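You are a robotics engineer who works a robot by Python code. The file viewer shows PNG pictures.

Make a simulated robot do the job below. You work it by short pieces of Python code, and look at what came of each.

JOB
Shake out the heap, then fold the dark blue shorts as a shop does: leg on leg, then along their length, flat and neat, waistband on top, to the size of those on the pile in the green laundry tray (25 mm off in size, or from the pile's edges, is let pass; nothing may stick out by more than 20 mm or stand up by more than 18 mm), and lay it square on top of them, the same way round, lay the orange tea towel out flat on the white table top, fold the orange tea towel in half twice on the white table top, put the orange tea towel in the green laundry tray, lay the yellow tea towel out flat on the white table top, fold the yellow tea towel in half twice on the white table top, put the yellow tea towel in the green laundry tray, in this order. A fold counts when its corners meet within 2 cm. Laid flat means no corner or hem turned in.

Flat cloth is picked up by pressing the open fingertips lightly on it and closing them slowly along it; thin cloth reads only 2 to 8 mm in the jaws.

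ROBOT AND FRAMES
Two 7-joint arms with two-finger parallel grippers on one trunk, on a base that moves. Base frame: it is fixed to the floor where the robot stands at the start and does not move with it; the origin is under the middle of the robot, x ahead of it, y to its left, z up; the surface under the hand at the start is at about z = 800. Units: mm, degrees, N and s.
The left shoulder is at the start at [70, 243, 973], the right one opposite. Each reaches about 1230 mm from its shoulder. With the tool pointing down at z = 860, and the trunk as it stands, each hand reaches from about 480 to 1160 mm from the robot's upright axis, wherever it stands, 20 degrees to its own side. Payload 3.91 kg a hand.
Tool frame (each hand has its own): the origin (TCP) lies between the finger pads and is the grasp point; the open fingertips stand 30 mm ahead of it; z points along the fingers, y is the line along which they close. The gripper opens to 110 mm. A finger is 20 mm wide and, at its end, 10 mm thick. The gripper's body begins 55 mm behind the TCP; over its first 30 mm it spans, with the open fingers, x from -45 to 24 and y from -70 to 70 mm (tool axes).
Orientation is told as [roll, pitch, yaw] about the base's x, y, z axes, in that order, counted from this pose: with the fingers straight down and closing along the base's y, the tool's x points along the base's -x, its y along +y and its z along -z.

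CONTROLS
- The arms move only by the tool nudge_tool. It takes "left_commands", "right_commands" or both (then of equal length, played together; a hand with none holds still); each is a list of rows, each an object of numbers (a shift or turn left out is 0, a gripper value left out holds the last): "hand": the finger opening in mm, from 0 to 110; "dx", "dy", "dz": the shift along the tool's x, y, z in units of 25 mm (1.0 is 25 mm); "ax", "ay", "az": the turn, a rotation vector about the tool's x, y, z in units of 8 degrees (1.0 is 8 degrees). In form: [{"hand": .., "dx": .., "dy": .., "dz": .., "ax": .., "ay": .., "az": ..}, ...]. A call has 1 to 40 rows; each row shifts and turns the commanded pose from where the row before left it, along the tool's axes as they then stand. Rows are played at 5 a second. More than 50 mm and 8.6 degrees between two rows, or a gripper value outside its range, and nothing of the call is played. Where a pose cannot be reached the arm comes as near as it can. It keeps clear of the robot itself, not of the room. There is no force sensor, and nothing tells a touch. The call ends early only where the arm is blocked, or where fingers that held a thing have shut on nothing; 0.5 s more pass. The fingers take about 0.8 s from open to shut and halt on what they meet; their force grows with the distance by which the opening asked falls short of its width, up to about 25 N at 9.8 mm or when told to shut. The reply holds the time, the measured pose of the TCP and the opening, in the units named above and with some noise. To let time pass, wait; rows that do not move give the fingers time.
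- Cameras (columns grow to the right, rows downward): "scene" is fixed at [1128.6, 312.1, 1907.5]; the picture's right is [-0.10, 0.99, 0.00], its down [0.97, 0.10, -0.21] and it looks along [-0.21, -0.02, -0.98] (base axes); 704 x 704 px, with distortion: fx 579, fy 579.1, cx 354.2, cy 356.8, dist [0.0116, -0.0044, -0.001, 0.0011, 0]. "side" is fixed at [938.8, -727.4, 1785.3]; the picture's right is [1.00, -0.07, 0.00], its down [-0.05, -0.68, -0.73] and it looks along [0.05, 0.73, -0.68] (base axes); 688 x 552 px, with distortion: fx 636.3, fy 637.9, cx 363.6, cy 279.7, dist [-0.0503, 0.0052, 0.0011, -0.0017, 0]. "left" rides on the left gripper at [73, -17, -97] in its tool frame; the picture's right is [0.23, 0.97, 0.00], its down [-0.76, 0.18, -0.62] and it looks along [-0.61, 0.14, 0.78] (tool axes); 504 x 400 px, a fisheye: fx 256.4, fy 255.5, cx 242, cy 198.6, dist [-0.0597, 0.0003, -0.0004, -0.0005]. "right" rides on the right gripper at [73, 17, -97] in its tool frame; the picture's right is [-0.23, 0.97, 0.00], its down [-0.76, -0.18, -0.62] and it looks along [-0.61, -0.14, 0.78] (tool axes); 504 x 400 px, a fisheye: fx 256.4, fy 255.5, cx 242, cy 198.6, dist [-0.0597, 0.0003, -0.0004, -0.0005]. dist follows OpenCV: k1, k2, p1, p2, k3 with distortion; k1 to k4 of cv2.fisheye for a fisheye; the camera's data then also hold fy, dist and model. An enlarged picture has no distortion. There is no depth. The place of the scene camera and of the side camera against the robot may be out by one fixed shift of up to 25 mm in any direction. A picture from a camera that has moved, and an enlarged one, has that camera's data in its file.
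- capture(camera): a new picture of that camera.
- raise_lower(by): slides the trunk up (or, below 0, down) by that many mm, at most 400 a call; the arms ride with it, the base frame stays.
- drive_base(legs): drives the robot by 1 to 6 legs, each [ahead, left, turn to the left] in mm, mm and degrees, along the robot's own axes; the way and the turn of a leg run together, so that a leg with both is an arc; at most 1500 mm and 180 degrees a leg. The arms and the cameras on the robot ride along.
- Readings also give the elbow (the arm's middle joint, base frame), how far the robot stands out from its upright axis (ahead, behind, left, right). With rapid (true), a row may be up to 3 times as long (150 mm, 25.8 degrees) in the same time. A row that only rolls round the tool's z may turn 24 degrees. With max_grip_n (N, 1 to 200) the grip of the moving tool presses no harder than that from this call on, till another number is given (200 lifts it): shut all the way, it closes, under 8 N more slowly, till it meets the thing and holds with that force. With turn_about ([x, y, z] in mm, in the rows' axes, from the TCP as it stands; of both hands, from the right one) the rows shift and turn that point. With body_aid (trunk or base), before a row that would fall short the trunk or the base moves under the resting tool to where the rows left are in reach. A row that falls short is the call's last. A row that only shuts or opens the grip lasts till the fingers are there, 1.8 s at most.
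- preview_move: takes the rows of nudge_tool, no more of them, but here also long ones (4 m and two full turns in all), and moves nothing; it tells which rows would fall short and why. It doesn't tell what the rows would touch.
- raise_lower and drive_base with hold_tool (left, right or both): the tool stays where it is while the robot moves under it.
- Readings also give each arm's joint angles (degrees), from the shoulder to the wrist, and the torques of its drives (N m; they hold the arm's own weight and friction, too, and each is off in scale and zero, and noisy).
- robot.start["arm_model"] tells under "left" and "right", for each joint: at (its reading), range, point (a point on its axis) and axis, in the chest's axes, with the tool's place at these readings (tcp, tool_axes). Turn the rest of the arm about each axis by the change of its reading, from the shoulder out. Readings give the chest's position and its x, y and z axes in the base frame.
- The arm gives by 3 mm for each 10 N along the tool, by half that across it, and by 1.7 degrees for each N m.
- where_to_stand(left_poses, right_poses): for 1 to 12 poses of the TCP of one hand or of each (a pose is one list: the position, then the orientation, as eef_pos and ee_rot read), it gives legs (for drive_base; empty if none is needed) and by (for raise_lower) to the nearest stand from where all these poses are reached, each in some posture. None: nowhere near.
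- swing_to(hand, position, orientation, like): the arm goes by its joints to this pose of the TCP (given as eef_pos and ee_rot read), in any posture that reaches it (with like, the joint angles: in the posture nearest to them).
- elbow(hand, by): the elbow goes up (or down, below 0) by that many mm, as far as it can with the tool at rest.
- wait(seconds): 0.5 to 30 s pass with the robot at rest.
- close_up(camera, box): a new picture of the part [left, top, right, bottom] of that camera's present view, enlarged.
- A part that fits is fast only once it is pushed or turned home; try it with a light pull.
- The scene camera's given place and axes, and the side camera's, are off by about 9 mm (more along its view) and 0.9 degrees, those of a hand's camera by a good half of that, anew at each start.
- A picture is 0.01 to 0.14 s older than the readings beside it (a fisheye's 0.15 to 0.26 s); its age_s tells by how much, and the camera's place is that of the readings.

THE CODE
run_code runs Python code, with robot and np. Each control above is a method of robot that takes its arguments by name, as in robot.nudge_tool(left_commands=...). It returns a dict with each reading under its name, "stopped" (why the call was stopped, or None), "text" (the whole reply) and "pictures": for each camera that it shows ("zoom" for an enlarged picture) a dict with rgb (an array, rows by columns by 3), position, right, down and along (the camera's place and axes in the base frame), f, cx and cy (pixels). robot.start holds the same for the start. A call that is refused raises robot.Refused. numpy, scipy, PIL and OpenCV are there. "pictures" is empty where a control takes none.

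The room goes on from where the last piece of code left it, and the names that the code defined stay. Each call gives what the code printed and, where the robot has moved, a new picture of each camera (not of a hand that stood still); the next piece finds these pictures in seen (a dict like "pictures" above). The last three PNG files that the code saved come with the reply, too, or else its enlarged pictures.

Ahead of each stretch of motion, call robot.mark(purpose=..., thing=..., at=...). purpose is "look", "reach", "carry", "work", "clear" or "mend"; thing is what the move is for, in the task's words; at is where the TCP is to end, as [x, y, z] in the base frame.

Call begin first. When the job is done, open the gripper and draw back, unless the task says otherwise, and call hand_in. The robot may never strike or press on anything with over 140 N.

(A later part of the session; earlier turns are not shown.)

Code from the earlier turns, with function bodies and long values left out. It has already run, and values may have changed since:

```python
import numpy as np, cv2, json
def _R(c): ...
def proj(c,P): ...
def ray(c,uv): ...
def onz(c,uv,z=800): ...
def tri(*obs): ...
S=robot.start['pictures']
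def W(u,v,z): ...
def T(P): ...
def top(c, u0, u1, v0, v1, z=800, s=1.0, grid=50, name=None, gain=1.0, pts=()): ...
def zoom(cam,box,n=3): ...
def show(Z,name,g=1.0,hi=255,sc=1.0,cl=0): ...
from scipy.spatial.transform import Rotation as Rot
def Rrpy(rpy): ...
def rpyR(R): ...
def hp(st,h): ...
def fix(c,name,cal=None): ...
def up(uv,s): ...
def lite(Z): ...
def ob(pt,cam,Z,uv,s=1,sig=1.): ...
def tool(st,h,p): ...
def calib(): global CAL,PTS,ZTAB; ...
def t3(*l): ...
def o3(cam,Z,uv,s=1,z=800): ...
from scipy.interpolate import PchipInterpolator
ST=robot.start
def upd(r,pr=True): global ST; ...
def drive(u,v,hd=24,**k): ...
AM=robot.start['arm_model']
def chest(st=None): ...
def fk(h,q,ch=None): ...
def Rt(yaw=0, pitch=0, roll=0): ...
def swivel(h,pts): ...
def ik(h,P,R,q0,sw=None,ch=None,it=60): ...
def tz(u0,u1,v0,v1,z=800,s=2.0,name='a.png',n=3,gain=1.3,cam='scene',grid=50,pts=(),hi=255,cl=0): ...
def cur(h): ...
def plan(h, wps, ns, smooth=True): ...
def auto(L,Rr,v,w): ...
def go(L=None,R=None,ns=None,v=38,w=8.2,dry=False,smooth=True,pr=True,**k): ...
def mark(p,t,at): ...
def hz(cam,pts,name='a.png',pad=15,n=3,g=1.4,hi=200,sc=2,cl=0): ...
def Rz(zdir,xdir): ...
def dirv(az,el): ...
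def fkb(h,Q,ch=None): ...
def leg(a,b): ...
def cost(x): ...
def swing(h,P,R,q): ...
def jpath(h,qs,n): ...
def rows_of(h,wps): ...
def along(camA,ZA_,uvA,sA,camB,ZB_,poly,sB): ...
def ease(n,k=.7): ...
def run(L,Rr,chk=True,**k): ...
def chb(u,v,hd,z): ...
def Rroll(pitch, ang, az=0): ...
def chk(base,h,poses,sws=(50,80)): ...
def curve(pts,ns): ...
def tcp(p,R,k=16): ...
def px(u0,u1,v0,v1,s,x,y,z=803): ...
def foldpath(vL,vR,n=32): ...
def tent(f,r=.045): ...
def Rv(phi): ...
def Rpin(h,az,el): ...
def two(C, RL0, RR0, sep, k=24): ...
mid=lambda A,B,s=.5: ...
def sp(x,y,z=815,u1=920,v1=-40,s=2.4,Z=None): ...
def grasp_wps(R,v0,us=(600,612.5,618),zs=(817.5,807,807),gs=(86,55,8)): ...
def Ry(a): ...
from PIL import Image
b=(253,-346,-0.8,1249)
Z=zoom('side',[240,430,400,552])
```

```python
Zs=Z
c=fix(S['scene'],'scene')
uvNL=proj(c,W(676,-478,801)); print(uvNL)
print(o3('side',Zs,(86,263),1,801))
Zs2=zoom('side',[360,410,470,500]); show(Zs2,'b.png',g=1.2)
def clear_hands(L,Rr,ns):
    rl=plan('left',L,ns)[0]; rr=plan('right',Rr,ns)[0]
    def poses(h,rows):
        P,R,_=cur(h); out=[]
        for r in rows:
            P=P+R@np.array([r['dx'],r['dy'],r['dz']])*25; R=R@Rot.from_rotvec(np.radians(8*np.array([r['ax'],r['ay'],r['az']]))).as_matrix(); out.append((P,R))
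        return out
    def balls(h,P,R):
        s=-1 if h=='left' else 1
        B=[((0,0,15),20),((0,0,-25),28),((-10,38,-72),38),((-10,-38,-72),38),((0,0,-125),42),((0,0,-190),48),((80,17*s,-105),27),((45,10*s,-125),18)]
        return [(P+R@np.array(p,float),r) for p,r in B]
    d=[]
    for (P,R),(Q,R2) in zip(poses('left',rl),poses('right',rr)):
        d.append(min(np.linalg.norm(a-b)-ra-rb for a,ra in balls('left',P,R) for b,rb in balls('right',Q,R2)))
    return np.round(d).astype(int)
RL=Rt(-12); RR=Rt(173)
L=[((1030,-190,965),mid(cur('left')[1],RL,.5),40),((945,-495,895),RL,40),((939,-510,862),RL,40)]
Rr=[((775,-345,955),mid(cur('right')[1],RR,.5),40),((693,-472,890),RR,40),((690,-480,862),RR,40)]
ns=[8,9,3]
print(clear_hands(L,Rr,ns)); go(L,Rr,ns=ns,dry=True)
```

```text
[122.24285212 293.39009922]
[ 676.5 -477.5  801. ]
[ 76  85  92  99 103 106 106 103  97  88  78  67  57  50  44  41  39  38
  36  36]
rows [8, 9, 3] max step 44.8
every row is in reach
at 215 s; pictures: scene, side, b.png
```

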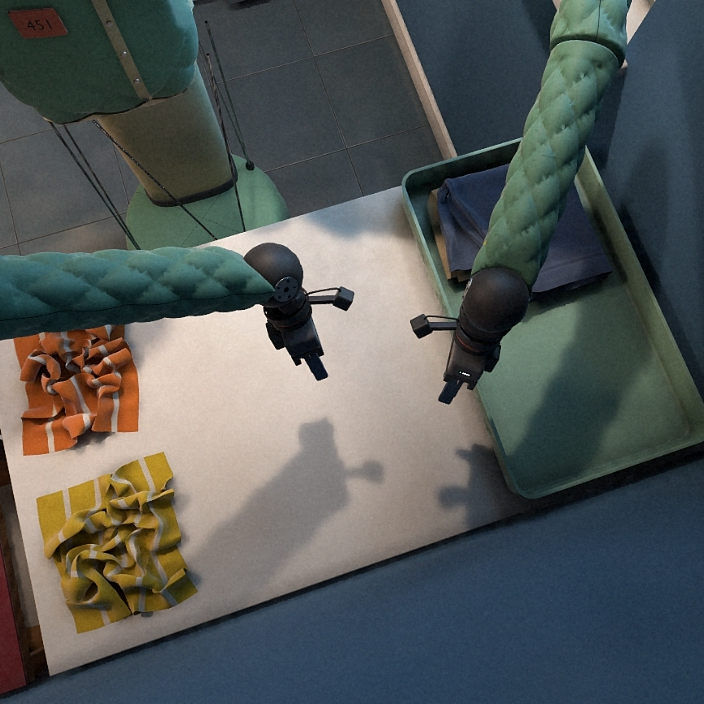

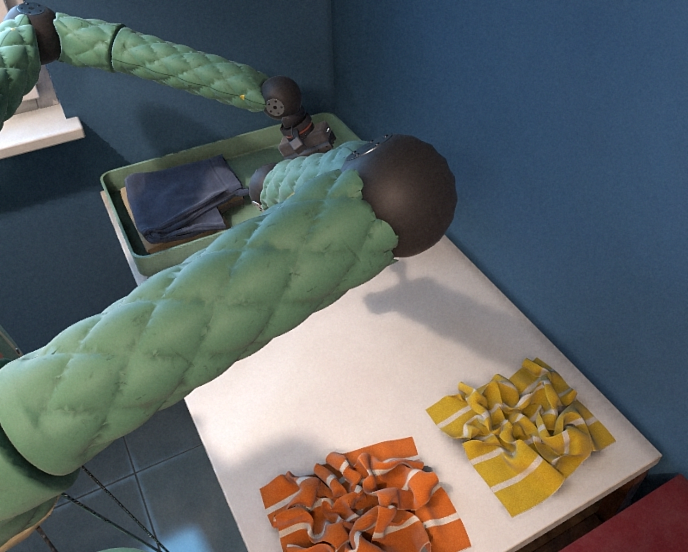

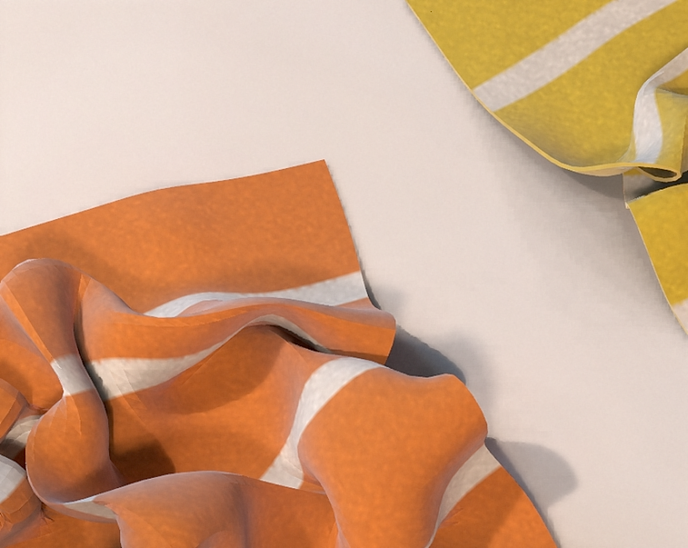

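```python
print(o3('side',Zs2,(324,160),1,801))
mark('reach','orange tea towel',(939,-510,830))
r=go(L,Rr,ns=ns)
def handview(h,name,pts=(),sc=1.6,g=1.2,box=None):
    Z=robot.capture(camera=h)['pictures'][h]; c=fix(Z,h)
    im=(255*(Z['rgb']/255.)**(1/g)).astype(np.uint8); im=cv2.resize(im,None,fx=sc,fy=sc,interpolation=cv2.INTER_CUBIC)
    for p in pts:
        q=proj(c,W(*p)); cv2.circle(im,(int((q[0]+.5)*sc),int((q[1]+.5)*sc)),3,(0,255,0),-1)
    Image.fromarray(im).save(name); return c
cl=fix(robot.capture(camera='left')['pictures']['left'],'left'); cr=fix(robot.capture(camera='right')['pictures']['right'],'right')
top(cl,880,990,-570,-460,z=801,s=5,grid=10,name='a.png'); top(cr,640,750,-535,-425,z=801,s=5,grid=10,name='b.png')
```

```text
[ 953.3 -513.2  801. ]
left [ 938.4 -510.5  862. ] rpy(table) [  0.    0.  -11.9] gap 40.7 q [  94    9 -115   96  -90   65 -105] elb [ 863.  -57. 1269.]
right [ 689.  -479.7  861.8] rpy(table) [-2.000e-01  1.000e-01  1.732e+02] gap 40.7 q [  95   41 -126  140 -114   67  110] elb [ 743. -926. 1269.]
base [ 252. -346.] 23.2 chest z 1249.1 t 220.5
at 221 s; pictures: scene, right, left, side, a.png, b.png
```

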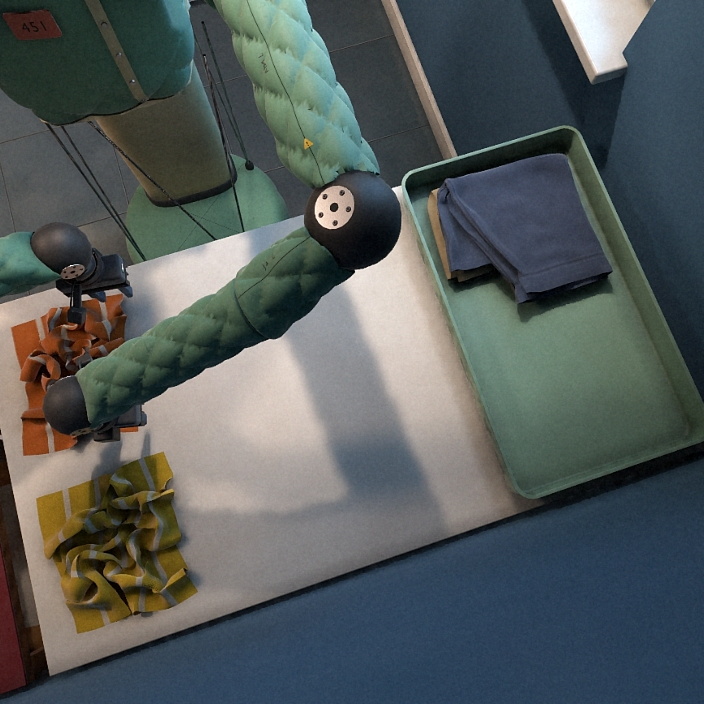

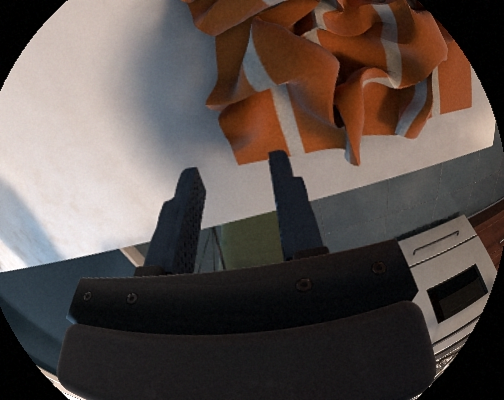

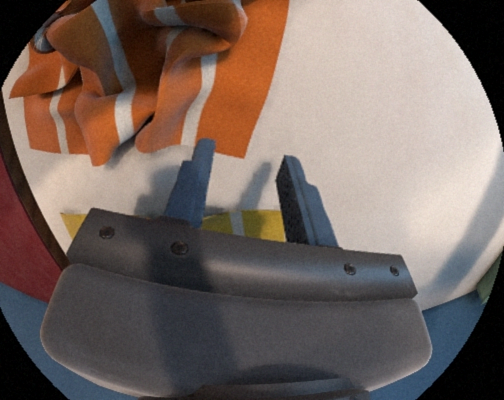

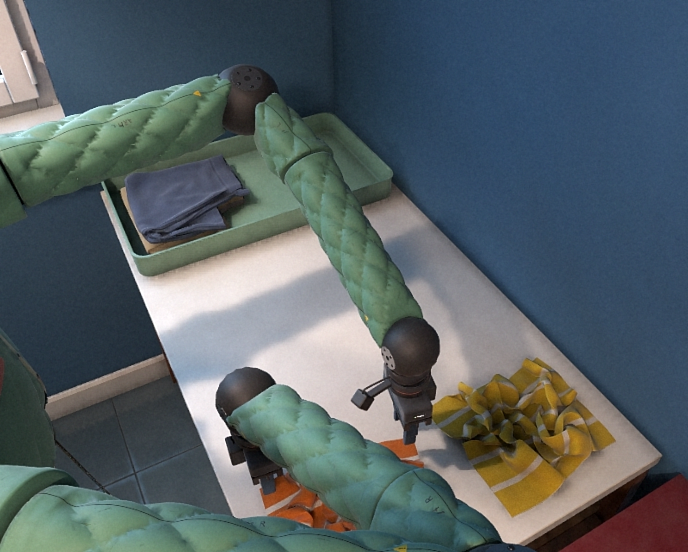

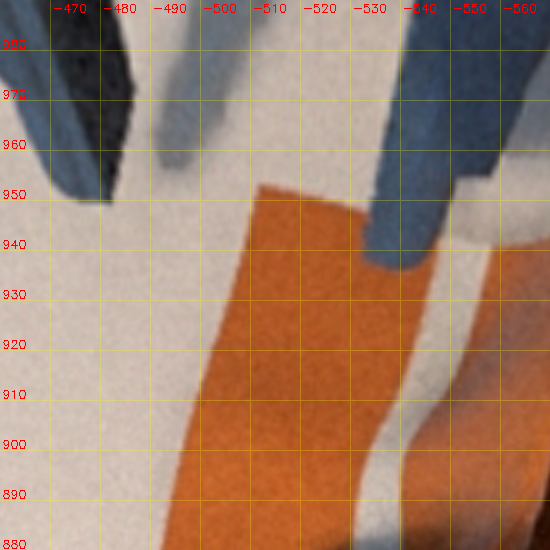

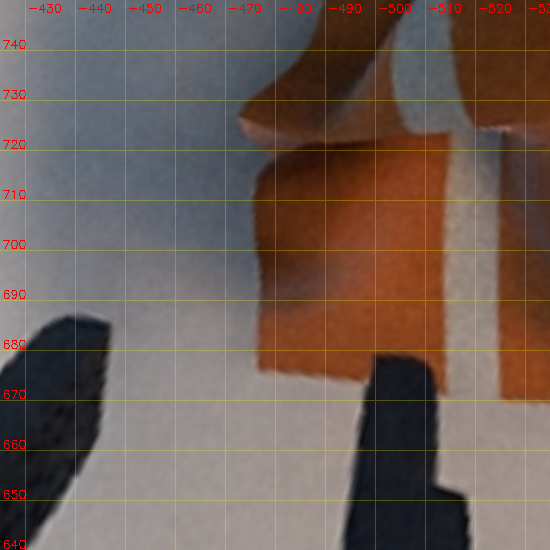

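```python
tz(620,1000,110,520,z=850,s=2,name='c.png',gain=1.6)
L=[((939.5,-509.5,836),RL,40),((939.5,-509.5,829.3),RL,40),(None,None,0)]
Rr=[((688.5,-478.5,836),RR,40),((688.5,-478.5,829.3),RR,40),(None,None,0)]
r=go(L,Rr,ns=[2,2,7])
Z=zoom('left',[180,90,330,220]); show(Z,'a.png',g=1.3)
Z=zoom('right',[170,100,320,230]); show(Z,'b.png',g=1.6)
```

```text
left [ 938.4 -509.9  830.2] rpy(table) [  0.1   0.1 -12. ] gap 0.0 q [  92    8 -117   95  -91   63 -105] elb [ 864.  -65. 1251.]
right [ 687.9 -478.   832.5] rpy(table) [ -0.4   0.2 173.2] gap 5.9 q [  92   40 -127  139 -118   66  110] elb [ 747. -921. 1246.]
base [ 252. -346.] 23.2 chest z 1248.8 t 228.9
at 229 s; pictures: scene, right, left, side, c.png, a.png, b.png
```

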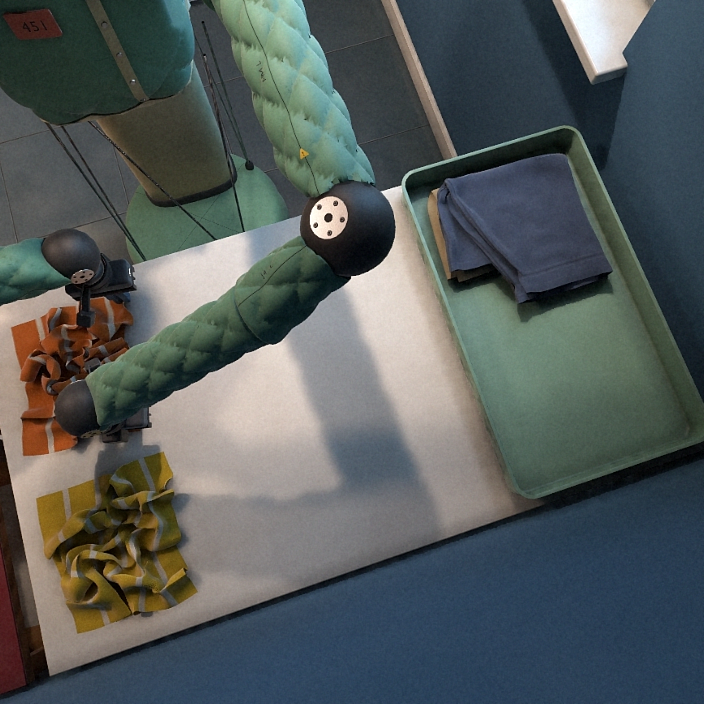

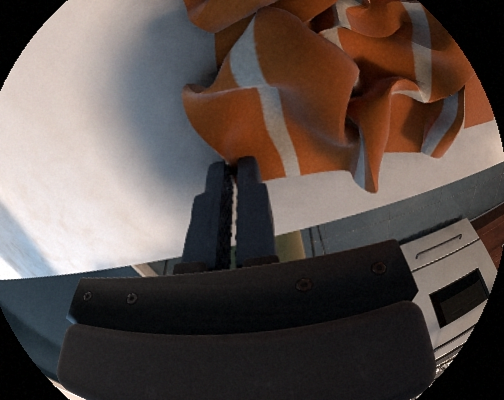

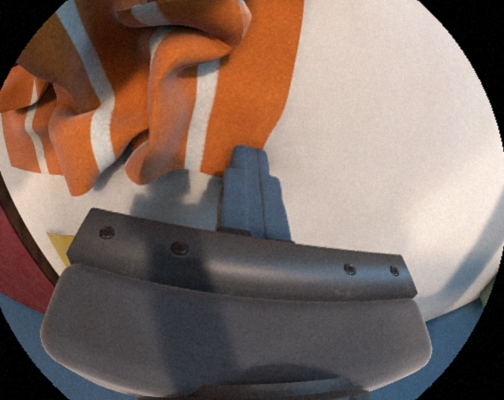

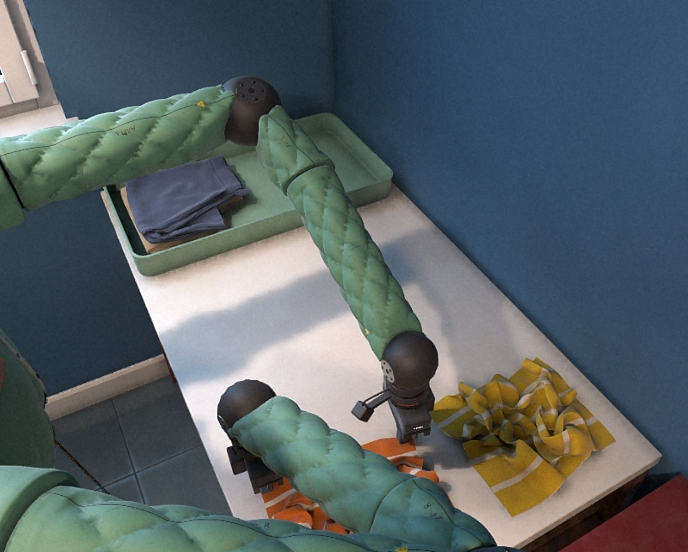

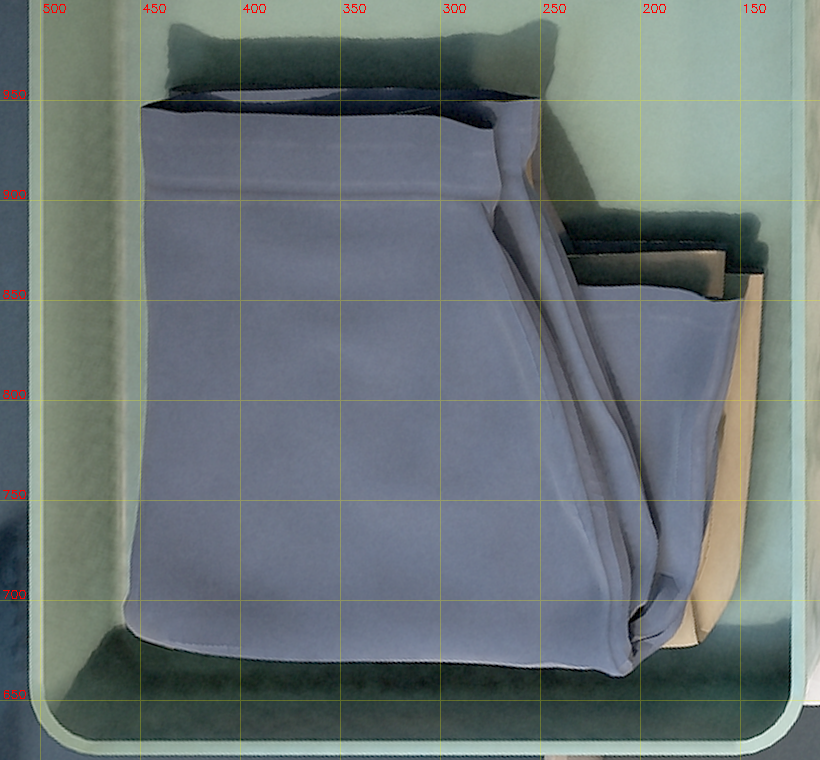

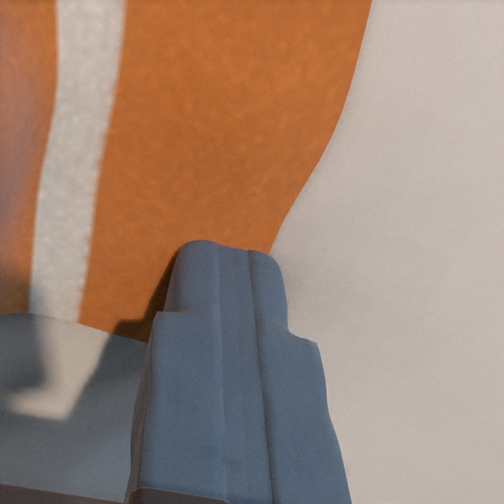

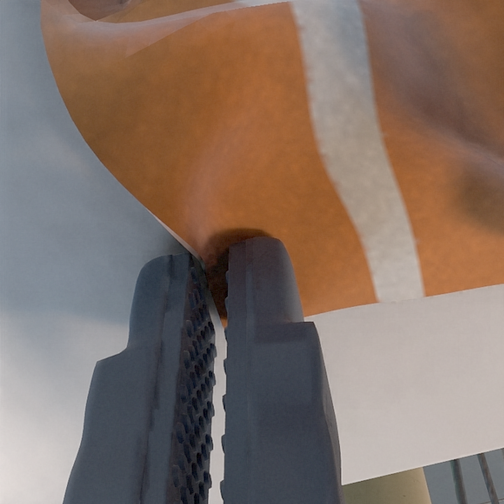

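```python
mark('mend','orange tea towel',(935,-533,830))
L=[((939,-511,838),RL,8),((935.5,-531,842),RL,43)]
Rr=[((688.5,-480,839),RR,14),((686.5,-502,843),RR,43)]
r=go(L,Rr,ns=[2,4])
cl=fix(robot.capture(camera='left')['pictures']['left'],'left'); cr=fix(robot.capture(camera='right')['pictures']['right'],'right')
top(cl,880,990,-590,-480,z=801,s=5,grid=10,name='a.png'); top(cr,640,750,-560,-450,z=801,s=5,grid=10,name='b.png')
```

```text
left [ 934.8 -531.8  842.8] rpy(table) [  0.2   0.  -12. ] gap 42.9 q [  92    7 -116   94  -90   64 -105] elb [ 865.  -81. 1255.]
right [ 685.9 -502.1  842.6] rpy(table) [ -0.2   0.  173.3] gap 42.9 q [  93   44 -126  140 -117   67  107] elb [ 722. -952. 1247.]
base [ 252. -346.] 23.3 chest z 1247.4 t 230.6
at 231 s; pictures: scene, right, left, side, a.png, b.png
```

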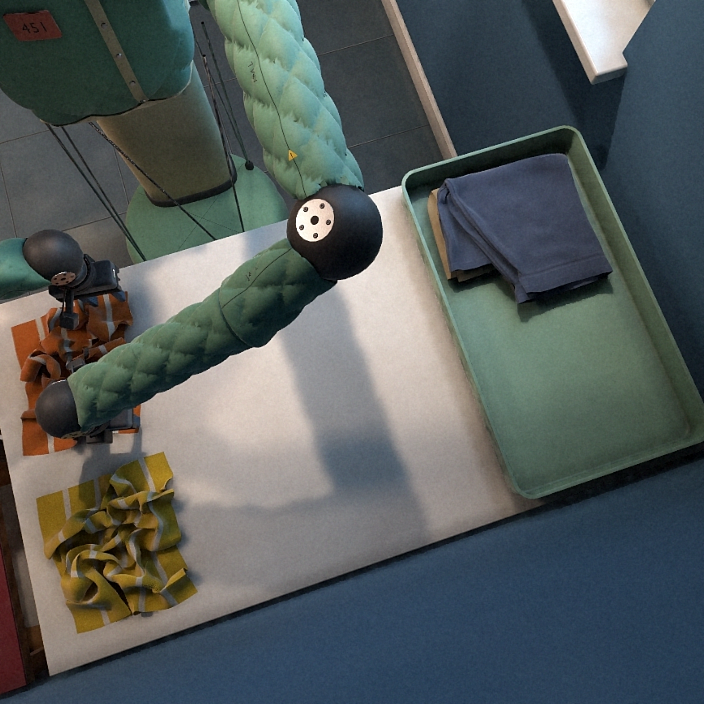

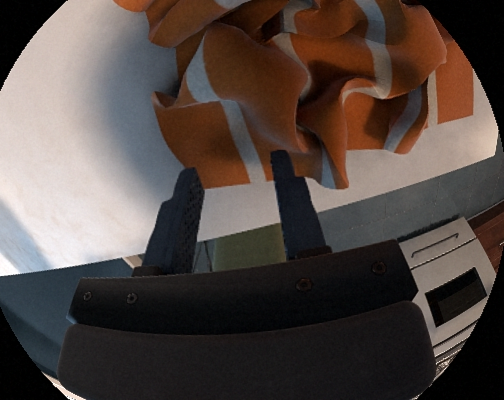

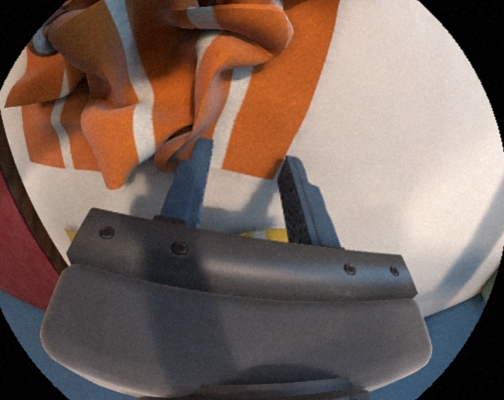

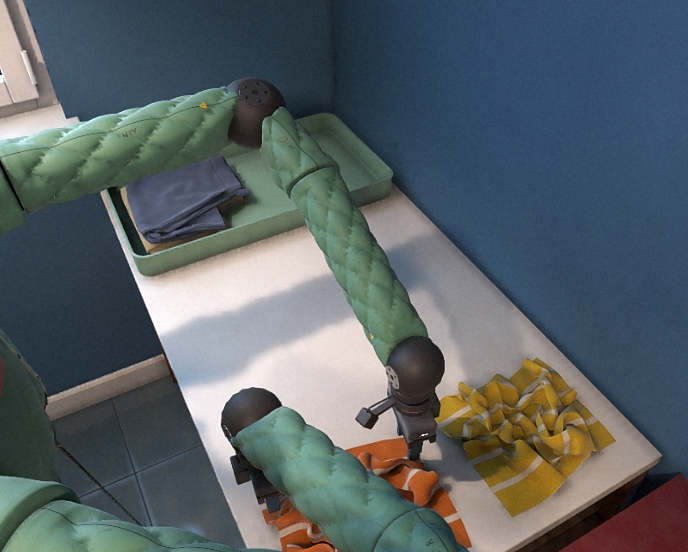

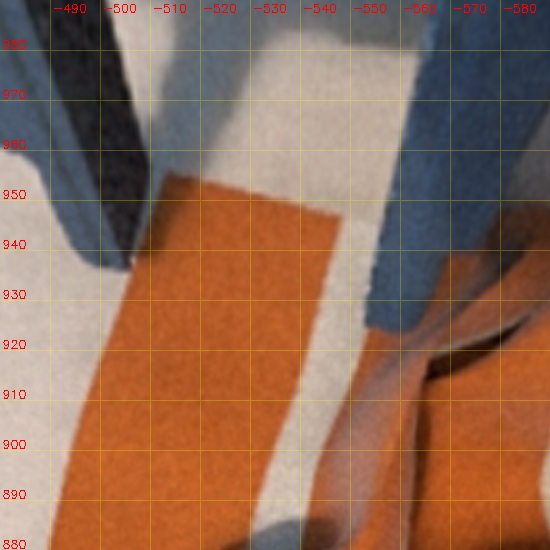

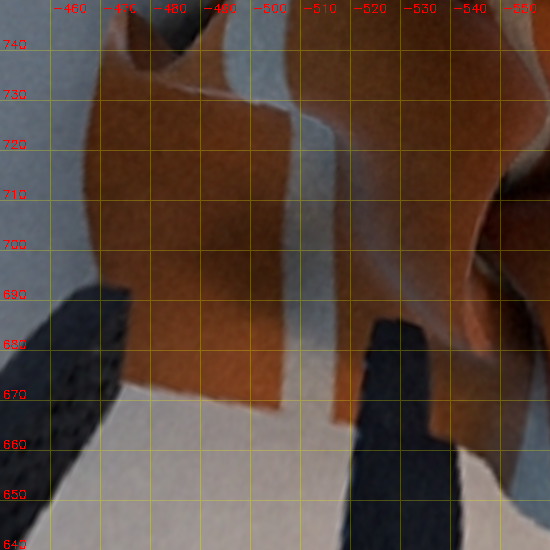

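```python
RL=Rt(-14); RR=Rt(171.5)
L=[((935,-534.5,833),RL,None),((935,-534.5,827.8),RL,None)]
Rr=[((683,-501,834),RR,None),((683,-501,828.8),RR,None)]
r=go(L,Rr,ns=[1,2])
r=go([(None,None,0)],[(None,None,0)],ns=[8])
Z=zoom('left',[180,90,330,220]); show(Z,'a.png',g=1.3)
Z=zoom('right',[170,100,320,230]); show(Z,'b.png',g=1.6)
```

```text
left [ 933.8 -535.3  830.4] rpy(table) [ -0.    0.1 -14.1] gap 42.9 q [  91    6 -116   93  -90   64 -107] elb [ 865.  -86. 1245.]
right [ 682.5 -501.   831.7] rpy(table) [-1.000e-01  0.000e+00  1.718e+02] gap 42.9 q [  91   44 -126  140 -118   67  109] elb [ 723. -950. 1236.]
base [ 252. -346.] 23.2 chest z 1247.7 t 231.5
left [ 933.8 -535.4  830.5] rpy(table) [ -0.4  -0.2 -14.2] gap 3.0 q [  91    6 -116   93  -91   64 -107] elb [ 866.  -84. 1245.]
right [ 682.4 -501.   831.7] rpy(table) [-2.000e-01  1.000e-01  1.718e+02] gap 3.0 q [  91   44 -127  140 -119   67  109] elb [ 723. -950. 1237.]
base [ 252. -346.] 23.2 chest z 1249.4 t 239.7
at 240 s; pictures: scene, right, left, side, a.png, b.png
```

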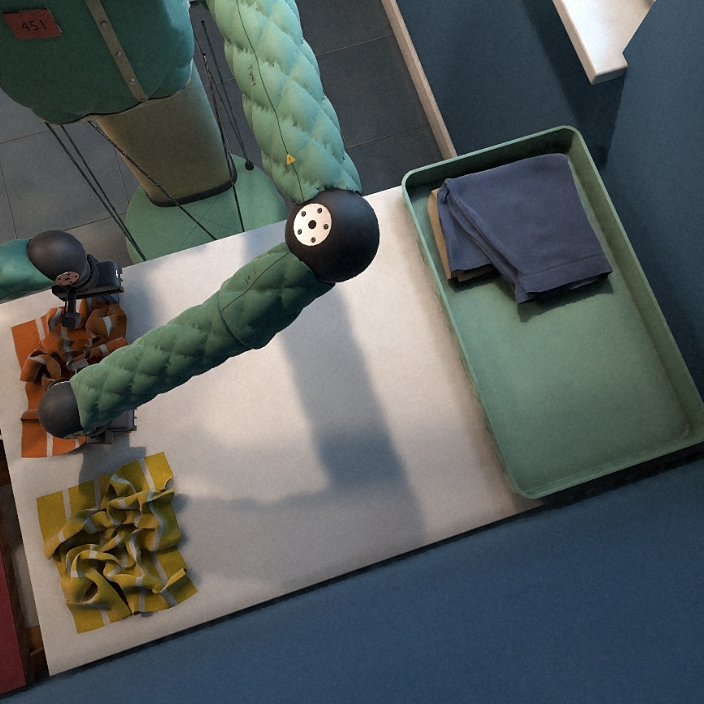

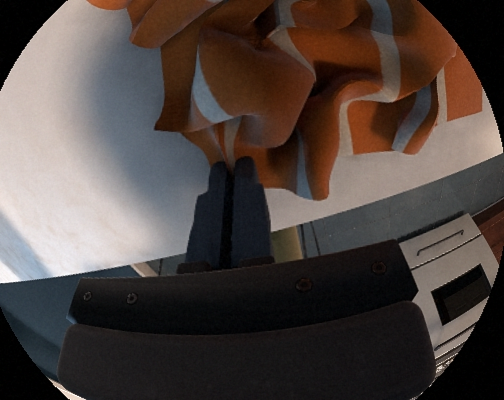

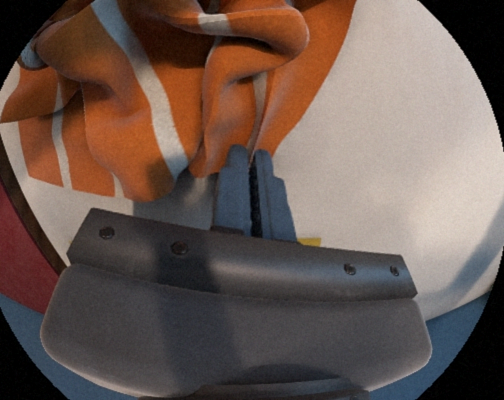

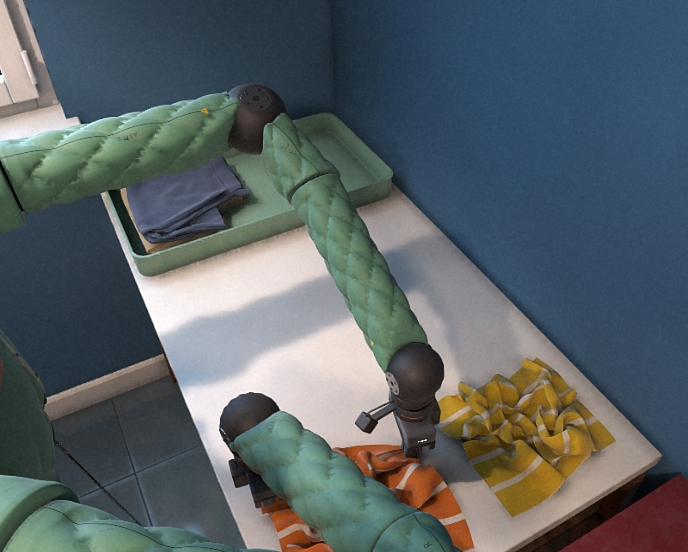

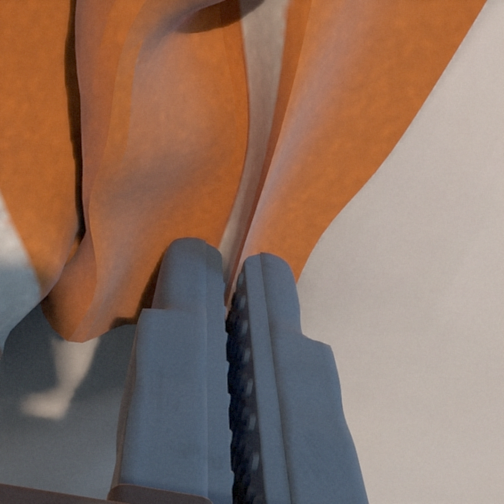

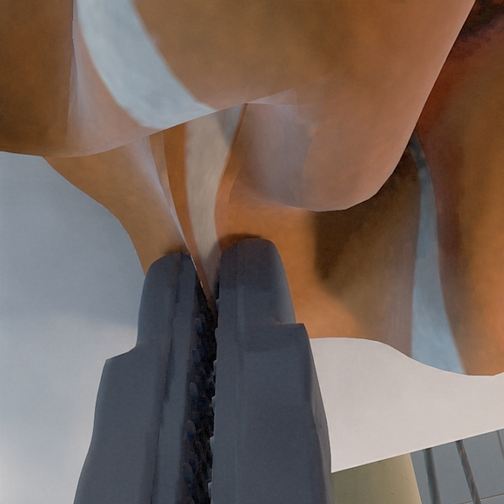

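```python
def pair(K,ns,y0L,y0R,th0):
    # K rows: cu,cv,z,theta,sep,yawL,yawR
    C=curve(K,ns); L=[];Rr=[]
    for cu,cv_,z,th,sep,yl,yr in C:
        d=np.array([np.cos(np.radians(th)),np.sin(np.radians(th)),0])*sep/2; c=np.array([cu,cv_,z])
        L.append((c+d,Rt(yl),None)); Rr.append((c-d,Rt(yr),None))
    return L,Rr
K=[(809,-517.7,828.3,-7.6,254.2,-14,171.5),(812,-513,848,-7,260,-13,172.5),(830,-478,910,-2,282,-6,178),(885,-340,1045,22,312,20,202),(1020,-230,1160,62,328,61,242),(1135,-196,1188,86,330,86,266),(1150,-195,1190,90,330,90,270)]
L,Rr=pair(K,[2,3,7,8,6,3],0,0,0)
print(clear_hands(L,Rr,[1]*len(L)))
mark('work','orange tea towel',(1150,-30,1190))
r=run(L,Rr)
```

```text
[ 42  45  51  60  67  73  78  83  87  91  94  97 100 103 105 108 110 112
 113 114 114 115 115 116 116 116 116 116 116]
left max row 38.1 5.5
right max row 36.0 5.4
left [1148.1  -30.5 1191.3] rpy(table) [-0.1  0.  89.9] gap 3.0 q [ 117   43 -117   84  -70   84  -54] elb [ 709.  232. 1428.]
right [1148.5 -360.  1190.8] rpy(table) [  0.2  -0.2 -89.9] gap 3.0 q [ 106   20 -100   78  -76   89  -35] elb [ 818. -752. 1386.]
base [ 252. -346.] 23.2 chest z 1250.0 t 246.7
at 247 s; pictures: scene, right, left, side
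```

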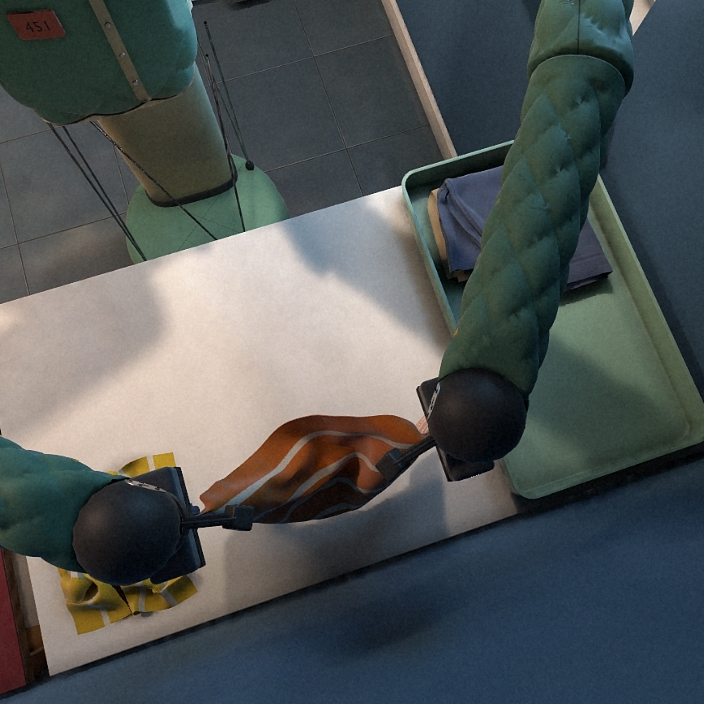

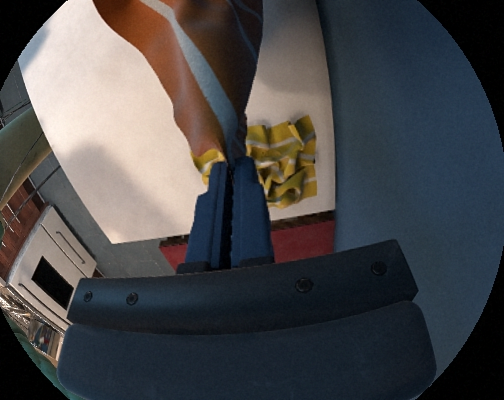

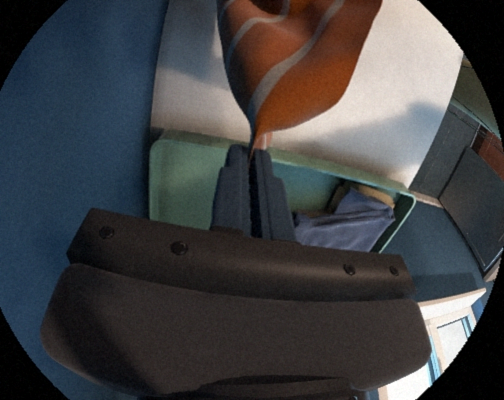

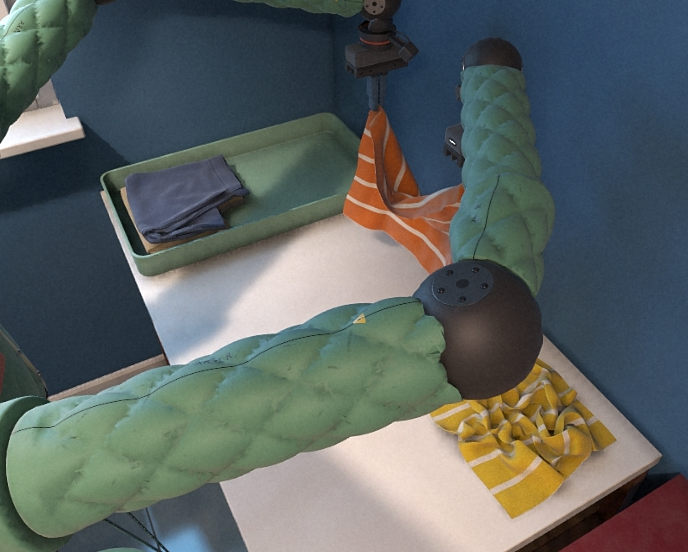

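```python
Za=zoom('side',[320,90,500,290],n=1); show(Za,'a.png',g=1.3)
Zb=zoom('scene',[180,370,460,560],n=1); show(Zb,'b.png',g=1.6)
Zc=zoom('left',[150,0,400,170],n=1); show(Zc,'c.png',g=1.6)
print(Za['rgb'].shape,Zb['rgb'].shape,Zc['rgb'].shape)
```

```text
(548, 688, 3) (704, 704, 3) (504, 504, 3)
at 249 s; pictures: a.png, b.png, c.png
```

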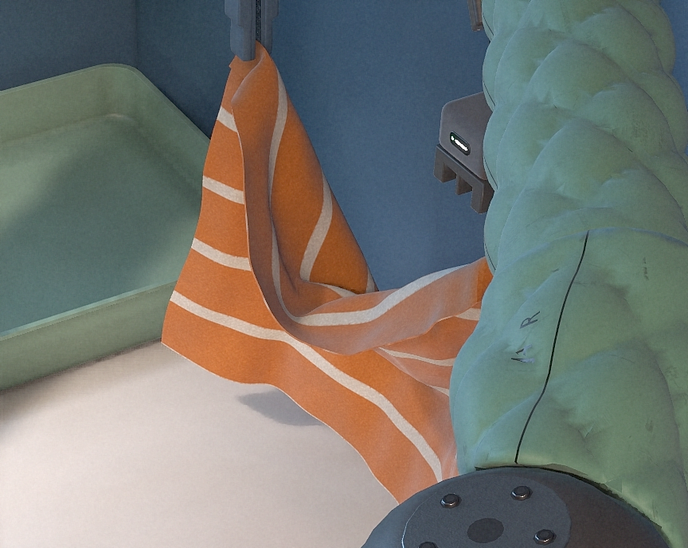

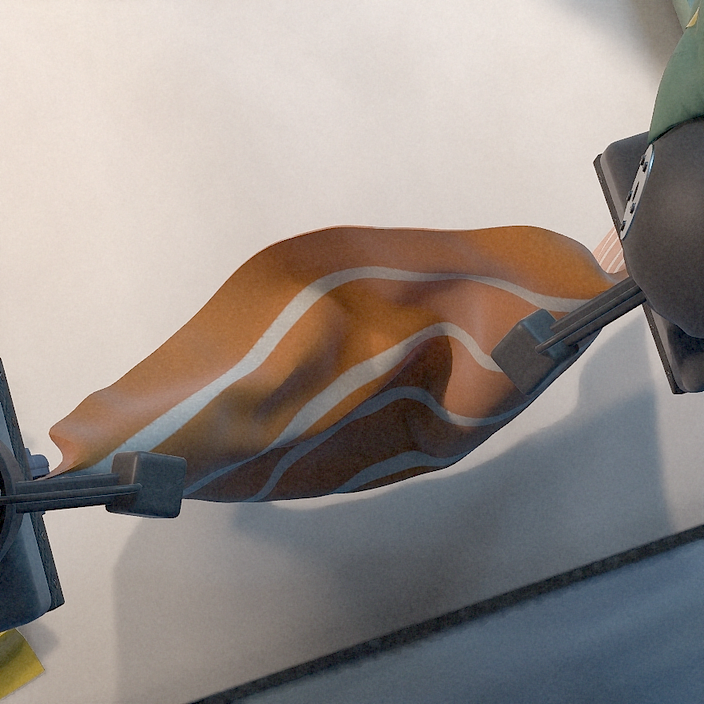

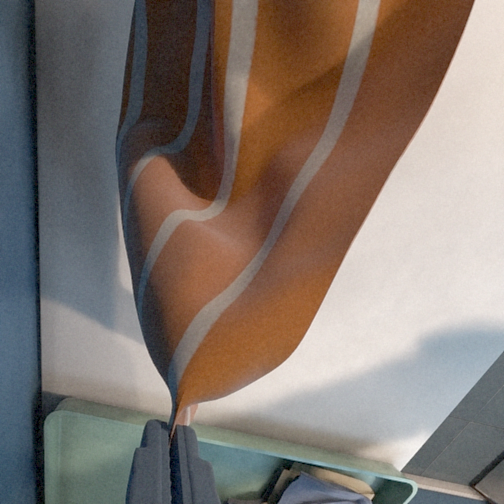

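```python
def dense(p,n=12):
    p=np.array(p,float); t=np.r_[0,np.cumsum(np.linalg.norm(np.diff(p,axis=0),axis=1))]; return PchipInterpolator(t,p)(np.linspace(0,t[-1],n*len(p)))
def match(camA,ZA,pa,camB,ZB,pb):
    ca,cb=fix(ZA,camA),fix(ZB,camB); B=dense(pb); out=[]
    for p in pa:
        best=min((( lambda r:(np.max(r[1]),r[0]))(tri((ca,np.array(p,float)),(cb,b))) for b in B),key=lambda x:x[0])
        out.append(np.r_[T(best[1]),best[0]])
    return np.array(out)
hs=[(258,55),(238,88),(233,105),(240,130),(245,200),(251,265),(268,310),(295,340),(330,354),(380,349),(420,335),(460,315),(485,290)]
hc=[(617,275),(600,270),(575,242),(525,225),(470,231),(400,229),(340,226),(280,241),(240,267),(195,317),(140,365),(95,393),(50,432)]
M=match('scene',Zb,hc,'side',Za,hs); print(M.round(1)); 
print(np.linalg.norm(np.diff(M[:,:3],axis=0),axis=1).round())
c=fix(Za,'side')
for uv in [(162,341),(172,296),(194,243),(204,181),(220,112)]:
    P0=np.array(c['position']); d=onz(c,np.array(uv,float),800)-P0; a=T(P0); b=T(P0+d); s=(1148-a[0])/(b[0]-a[0]); print(uv,(a+s*(b-a)).round())
```

```text
[[ 1.1384e+03 -3.5600e+01  1.0736e+03  0.0000e+00]
 [ 1.1330e+03 -4.5000e+01  1.0804e+03  0.0000e+00]
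 [ 1.1186e+03 -6.3400e+01  1.1586e+03  1.0000e-01]
 [ 1.1030e+03 -8.6000e+01  1.1669e+03  0.0000e+00]
 [ 1.1013e+03 -1.1670e+02  1.2112e+03  0.0000e+00]
 [ 1.0787e+03 -1.4650e+02  1.1100e+03  0.0000e+00]
 [ 1.0650e+03 -1.7770e+02  1.0953e+03  1.0000e-01]
 [ 1.0603e+03 -2.1310e+02  1.0784e+03  2.0000e-01]
 [ 1.0666e+03 -2.3990e+02  1.0702e+03  1.0000e-01]
 [ 1.0865e+03 -2.7180e+02  1.0753e+03  1.0000e-01]
 [ 1.1043e+03 -3.0430e+02  1.0994e+03  0.0000e+00]
 [ 1.1129e+03 -3.2680e+02  1.1228e+03  1.0000e-01]
 [ 1.1263e+03 -3.4700e+02  1.1527e+03  2.0000e-01]]
[ 13.  82.  29.  54. 108.  37.  39.  29.  38.  44.  34.  39.]
(162, 341) [1148.  130.  788.]
(172, 296) [1148.  108.  855.]
(194, 243) [1148.   64.  939.]
(204, 181) [1148.   45. 1010.]
(220, 112) [1148.   18. 1088.]
at 249 s; pictures: none, as the robot has not moved
```

```python
mark('work','orange tea towel',(1150,15,1160))
e=ease(7)
L=[((1150,-30+45*s,1190-30*s),Rt(90),None) for s in e]; Rr=[((1150,-360-35*s,1190-30*s),Rt(270),None) for s in e]
r=run(L,Rr)
Za=zoom('side',[320,90,500,290],n=1); show(Za,'a.png',g=1.3)
Zb=zoom('scene',[160,350,480,580],n=1); show(Zb,'b.png',g=1.6)
```

```text
left max row 10.7 0.0
right max row 9.2 0.0
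left [1147.7   14.2 1160.6] rpy(table) [ 0.   0.  89.9] gap 3.0 q [ 116   46 -118   84  -72   83  -57] elb [ 696.  254. 1410.]
right [1148.9 -395.3 1161.7] rpy(table) [  0.2  -0.2 -89.9] gap 3.0 q [ 105   24 -101   80  -76   87  -36] elb [ 811. -780. 1374.]
base [ 252. -346.] 23.2 chest z 1249.5 t 250.9
at 251 s; pictures: scene, right, left, side, a.png, b.png
```

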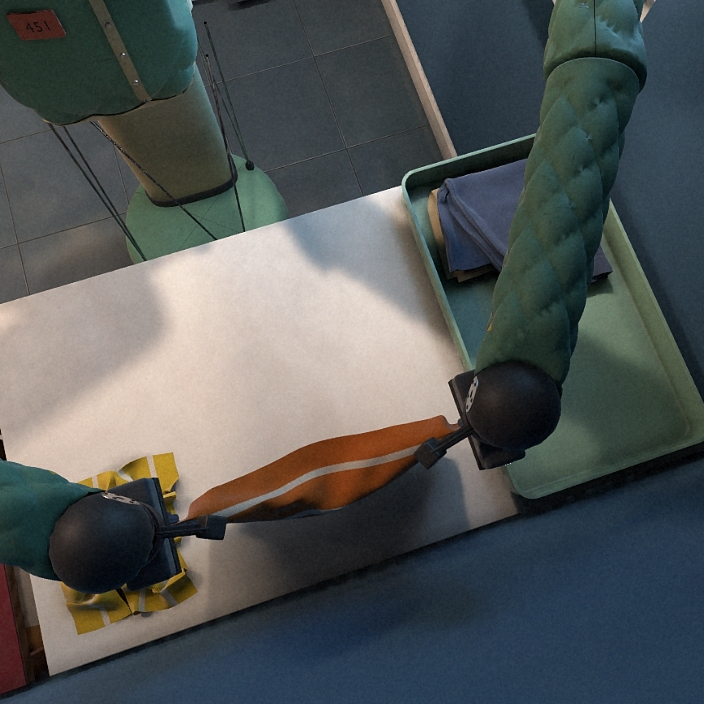

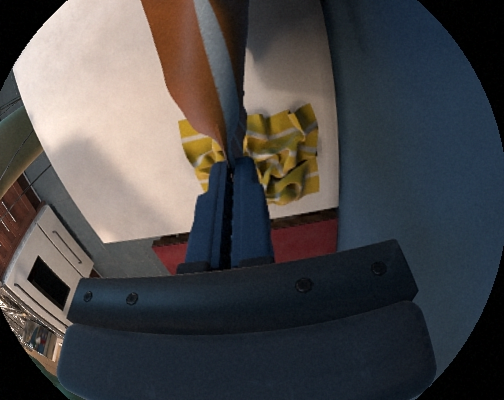

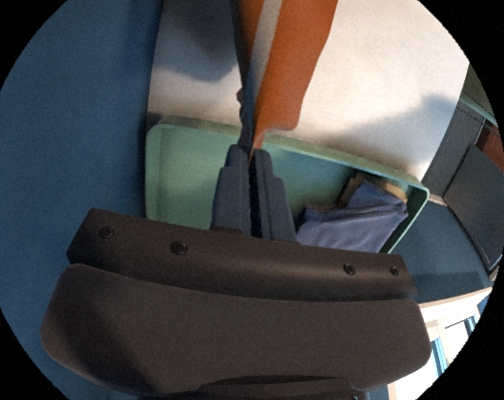

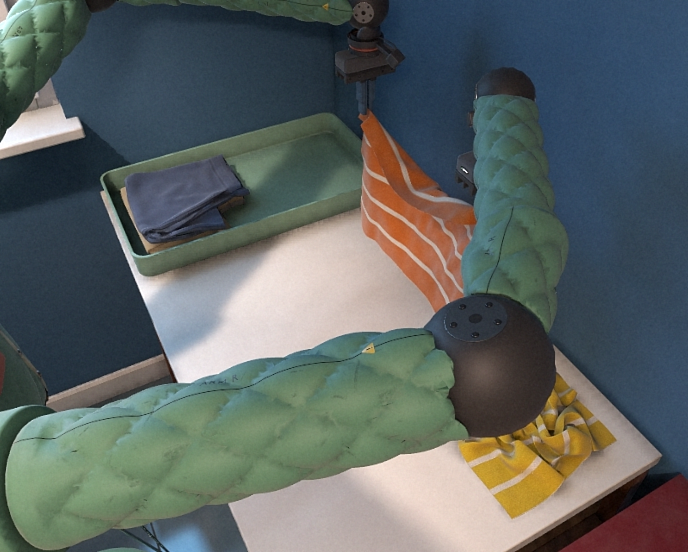

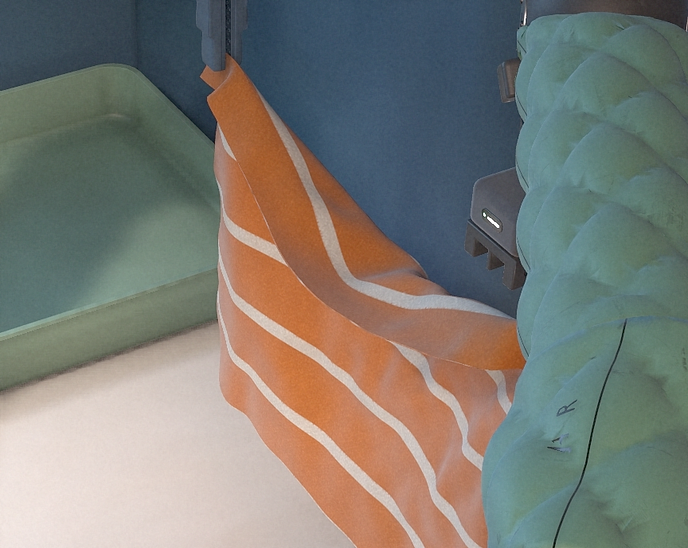

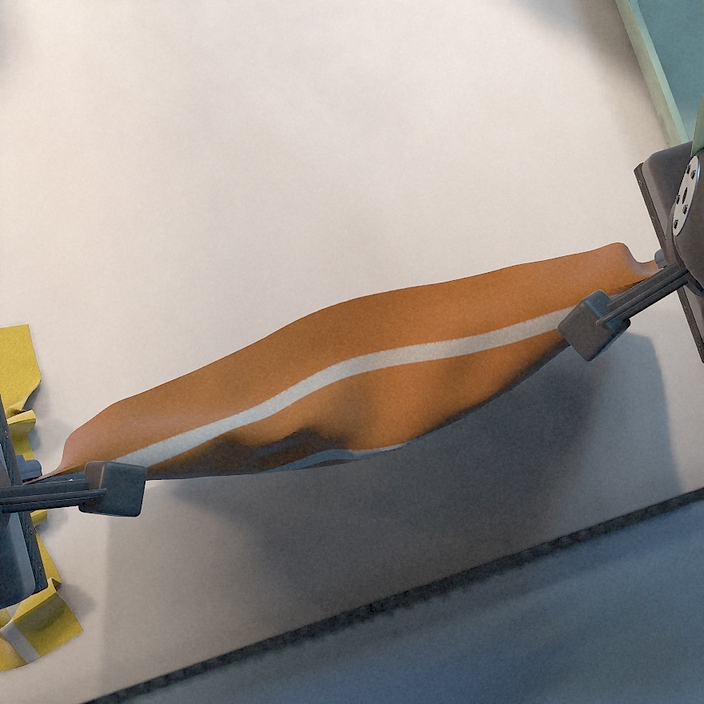

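```python
ss=[(265,105),(290,145),(310,190),(326,230),(340,268),(355,284),(400,298),(450,303),(490,312),(512,320)]
sc_=[(563,318),(520,333),(470,345),(420,352),(370,362),(330,376),(290,397),(250,416),(200,434),(150,452),(118,464)]
M=match('scene',Zb,sc_,'side',Za,ss); print(M.round(1))
PL=np.array([1147.7,14.2-10,1131]); PR=np.array([1149,-395.3+10,1132])
Q=np.vstack([PL,M[:,:3],PR]); d=np.linalg.norm(np.diff(Q,axis=0),axis=1); print(d.round(),d.sum()+20)
c=fix(Za,'side')
for uv in [(220,395),(243,412),(300,480),(352,545)]:
    P0=np.array(c['position']); d=onz(c,np.array(uv,float),800)-P0; a=T(P0); b=T(P0+d); s=(1148-a[0])/(b[0]-a[0]); print(uv,(a+s*(b-a)).round())
```

```text
[[ 1.1553e+03 -6.0900e+01  1.1132e+03  1.0000e-01]
 [ 1.1554e+03 -8.7900e+01  1.0982e+03  1.0000e-01]
 [ 1.1524e+03 -1.1940e+02  1.0809e+03  1.0000e-01]
 [ 1.1460e+03 -1.5100e+02  1.0695e+03  2.0000e-01]
 [ 1.1421e+03 -1.8440e+02  1.0591e+03  3.0000e-01]
 [ 1.1425e+03 -2.1130e+02  1.0670e+03  1.0000e-01]
 [ 1.1471e+03 -2.3870e+02  1.0773e+03  5.0000e-01]
 [ 1.1507e+03 -2.6470e+02  1.0905e+03  5.0000e-01]
 [ 1.1522e+03 -2.9490e+02  1.1069e+03  0.0000e+00]
 [ 1.1533e+03 -3.2420e+02  1.1202e+03  1.0000e-01]
 [ 1.1544e+03 -3.4290e+02  1.1268e+03  4.0000e-01]]
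[68. 31. 36. 34. 35. 28. 30. 29. 34. 32. 20. 43.] 440.8151242323347
(220, 395) [1148.   18.  805.]
(243, 412) [1148.  -24.  816.]
(300, 480) [1148. -121.  814.]
(352, 545) [1148. -203.  810.]
at 251 s; pictures: none, as the robot has not moved
```

```python
mark('work','orange tea towel',(808,27,832))
# u, z, sep
K=[(1150,1160,410),(1142,1140,432),(1118,1108,434),(960,975,434),(835,872,434),(812,848,434),(809,832.5,434)]
C=curve(K,[4,3,7,6,3,2]); vc=-190
L=[((u,vc+s/2,z-0.5),Rt(90),None) for u,z,s in C]; Rr=[((u,vc-s/2,z+0.5),Rt(270),None) for u,z,s in C]
r=run(L,Rr)
tz(720,1180,-460,100,z=801,s=1.5,name='a.png')
```

```text
left max row 33.7 0.0
right max row 33.7 0.0
left [807.5  25.9 832.9] rpy(table) [-0.1 -0.1 89.8] gap 3.0 q [  93   71 -122  126 -108   66  -31] elb [ 537.  392. 1242.]
right [ 807.9 -406.8  838.2] rpy(table) [ -0.1  -0.  -89.9] gap 3.0 q [  89   34 -116  123 -107   68    2] elb [ 781. -871. 1225.]
base [ 252. -346.] 23.2 chest z 1249.4 t 257.3
at 257 s; pictures: scene, right, left, side, a.png
```

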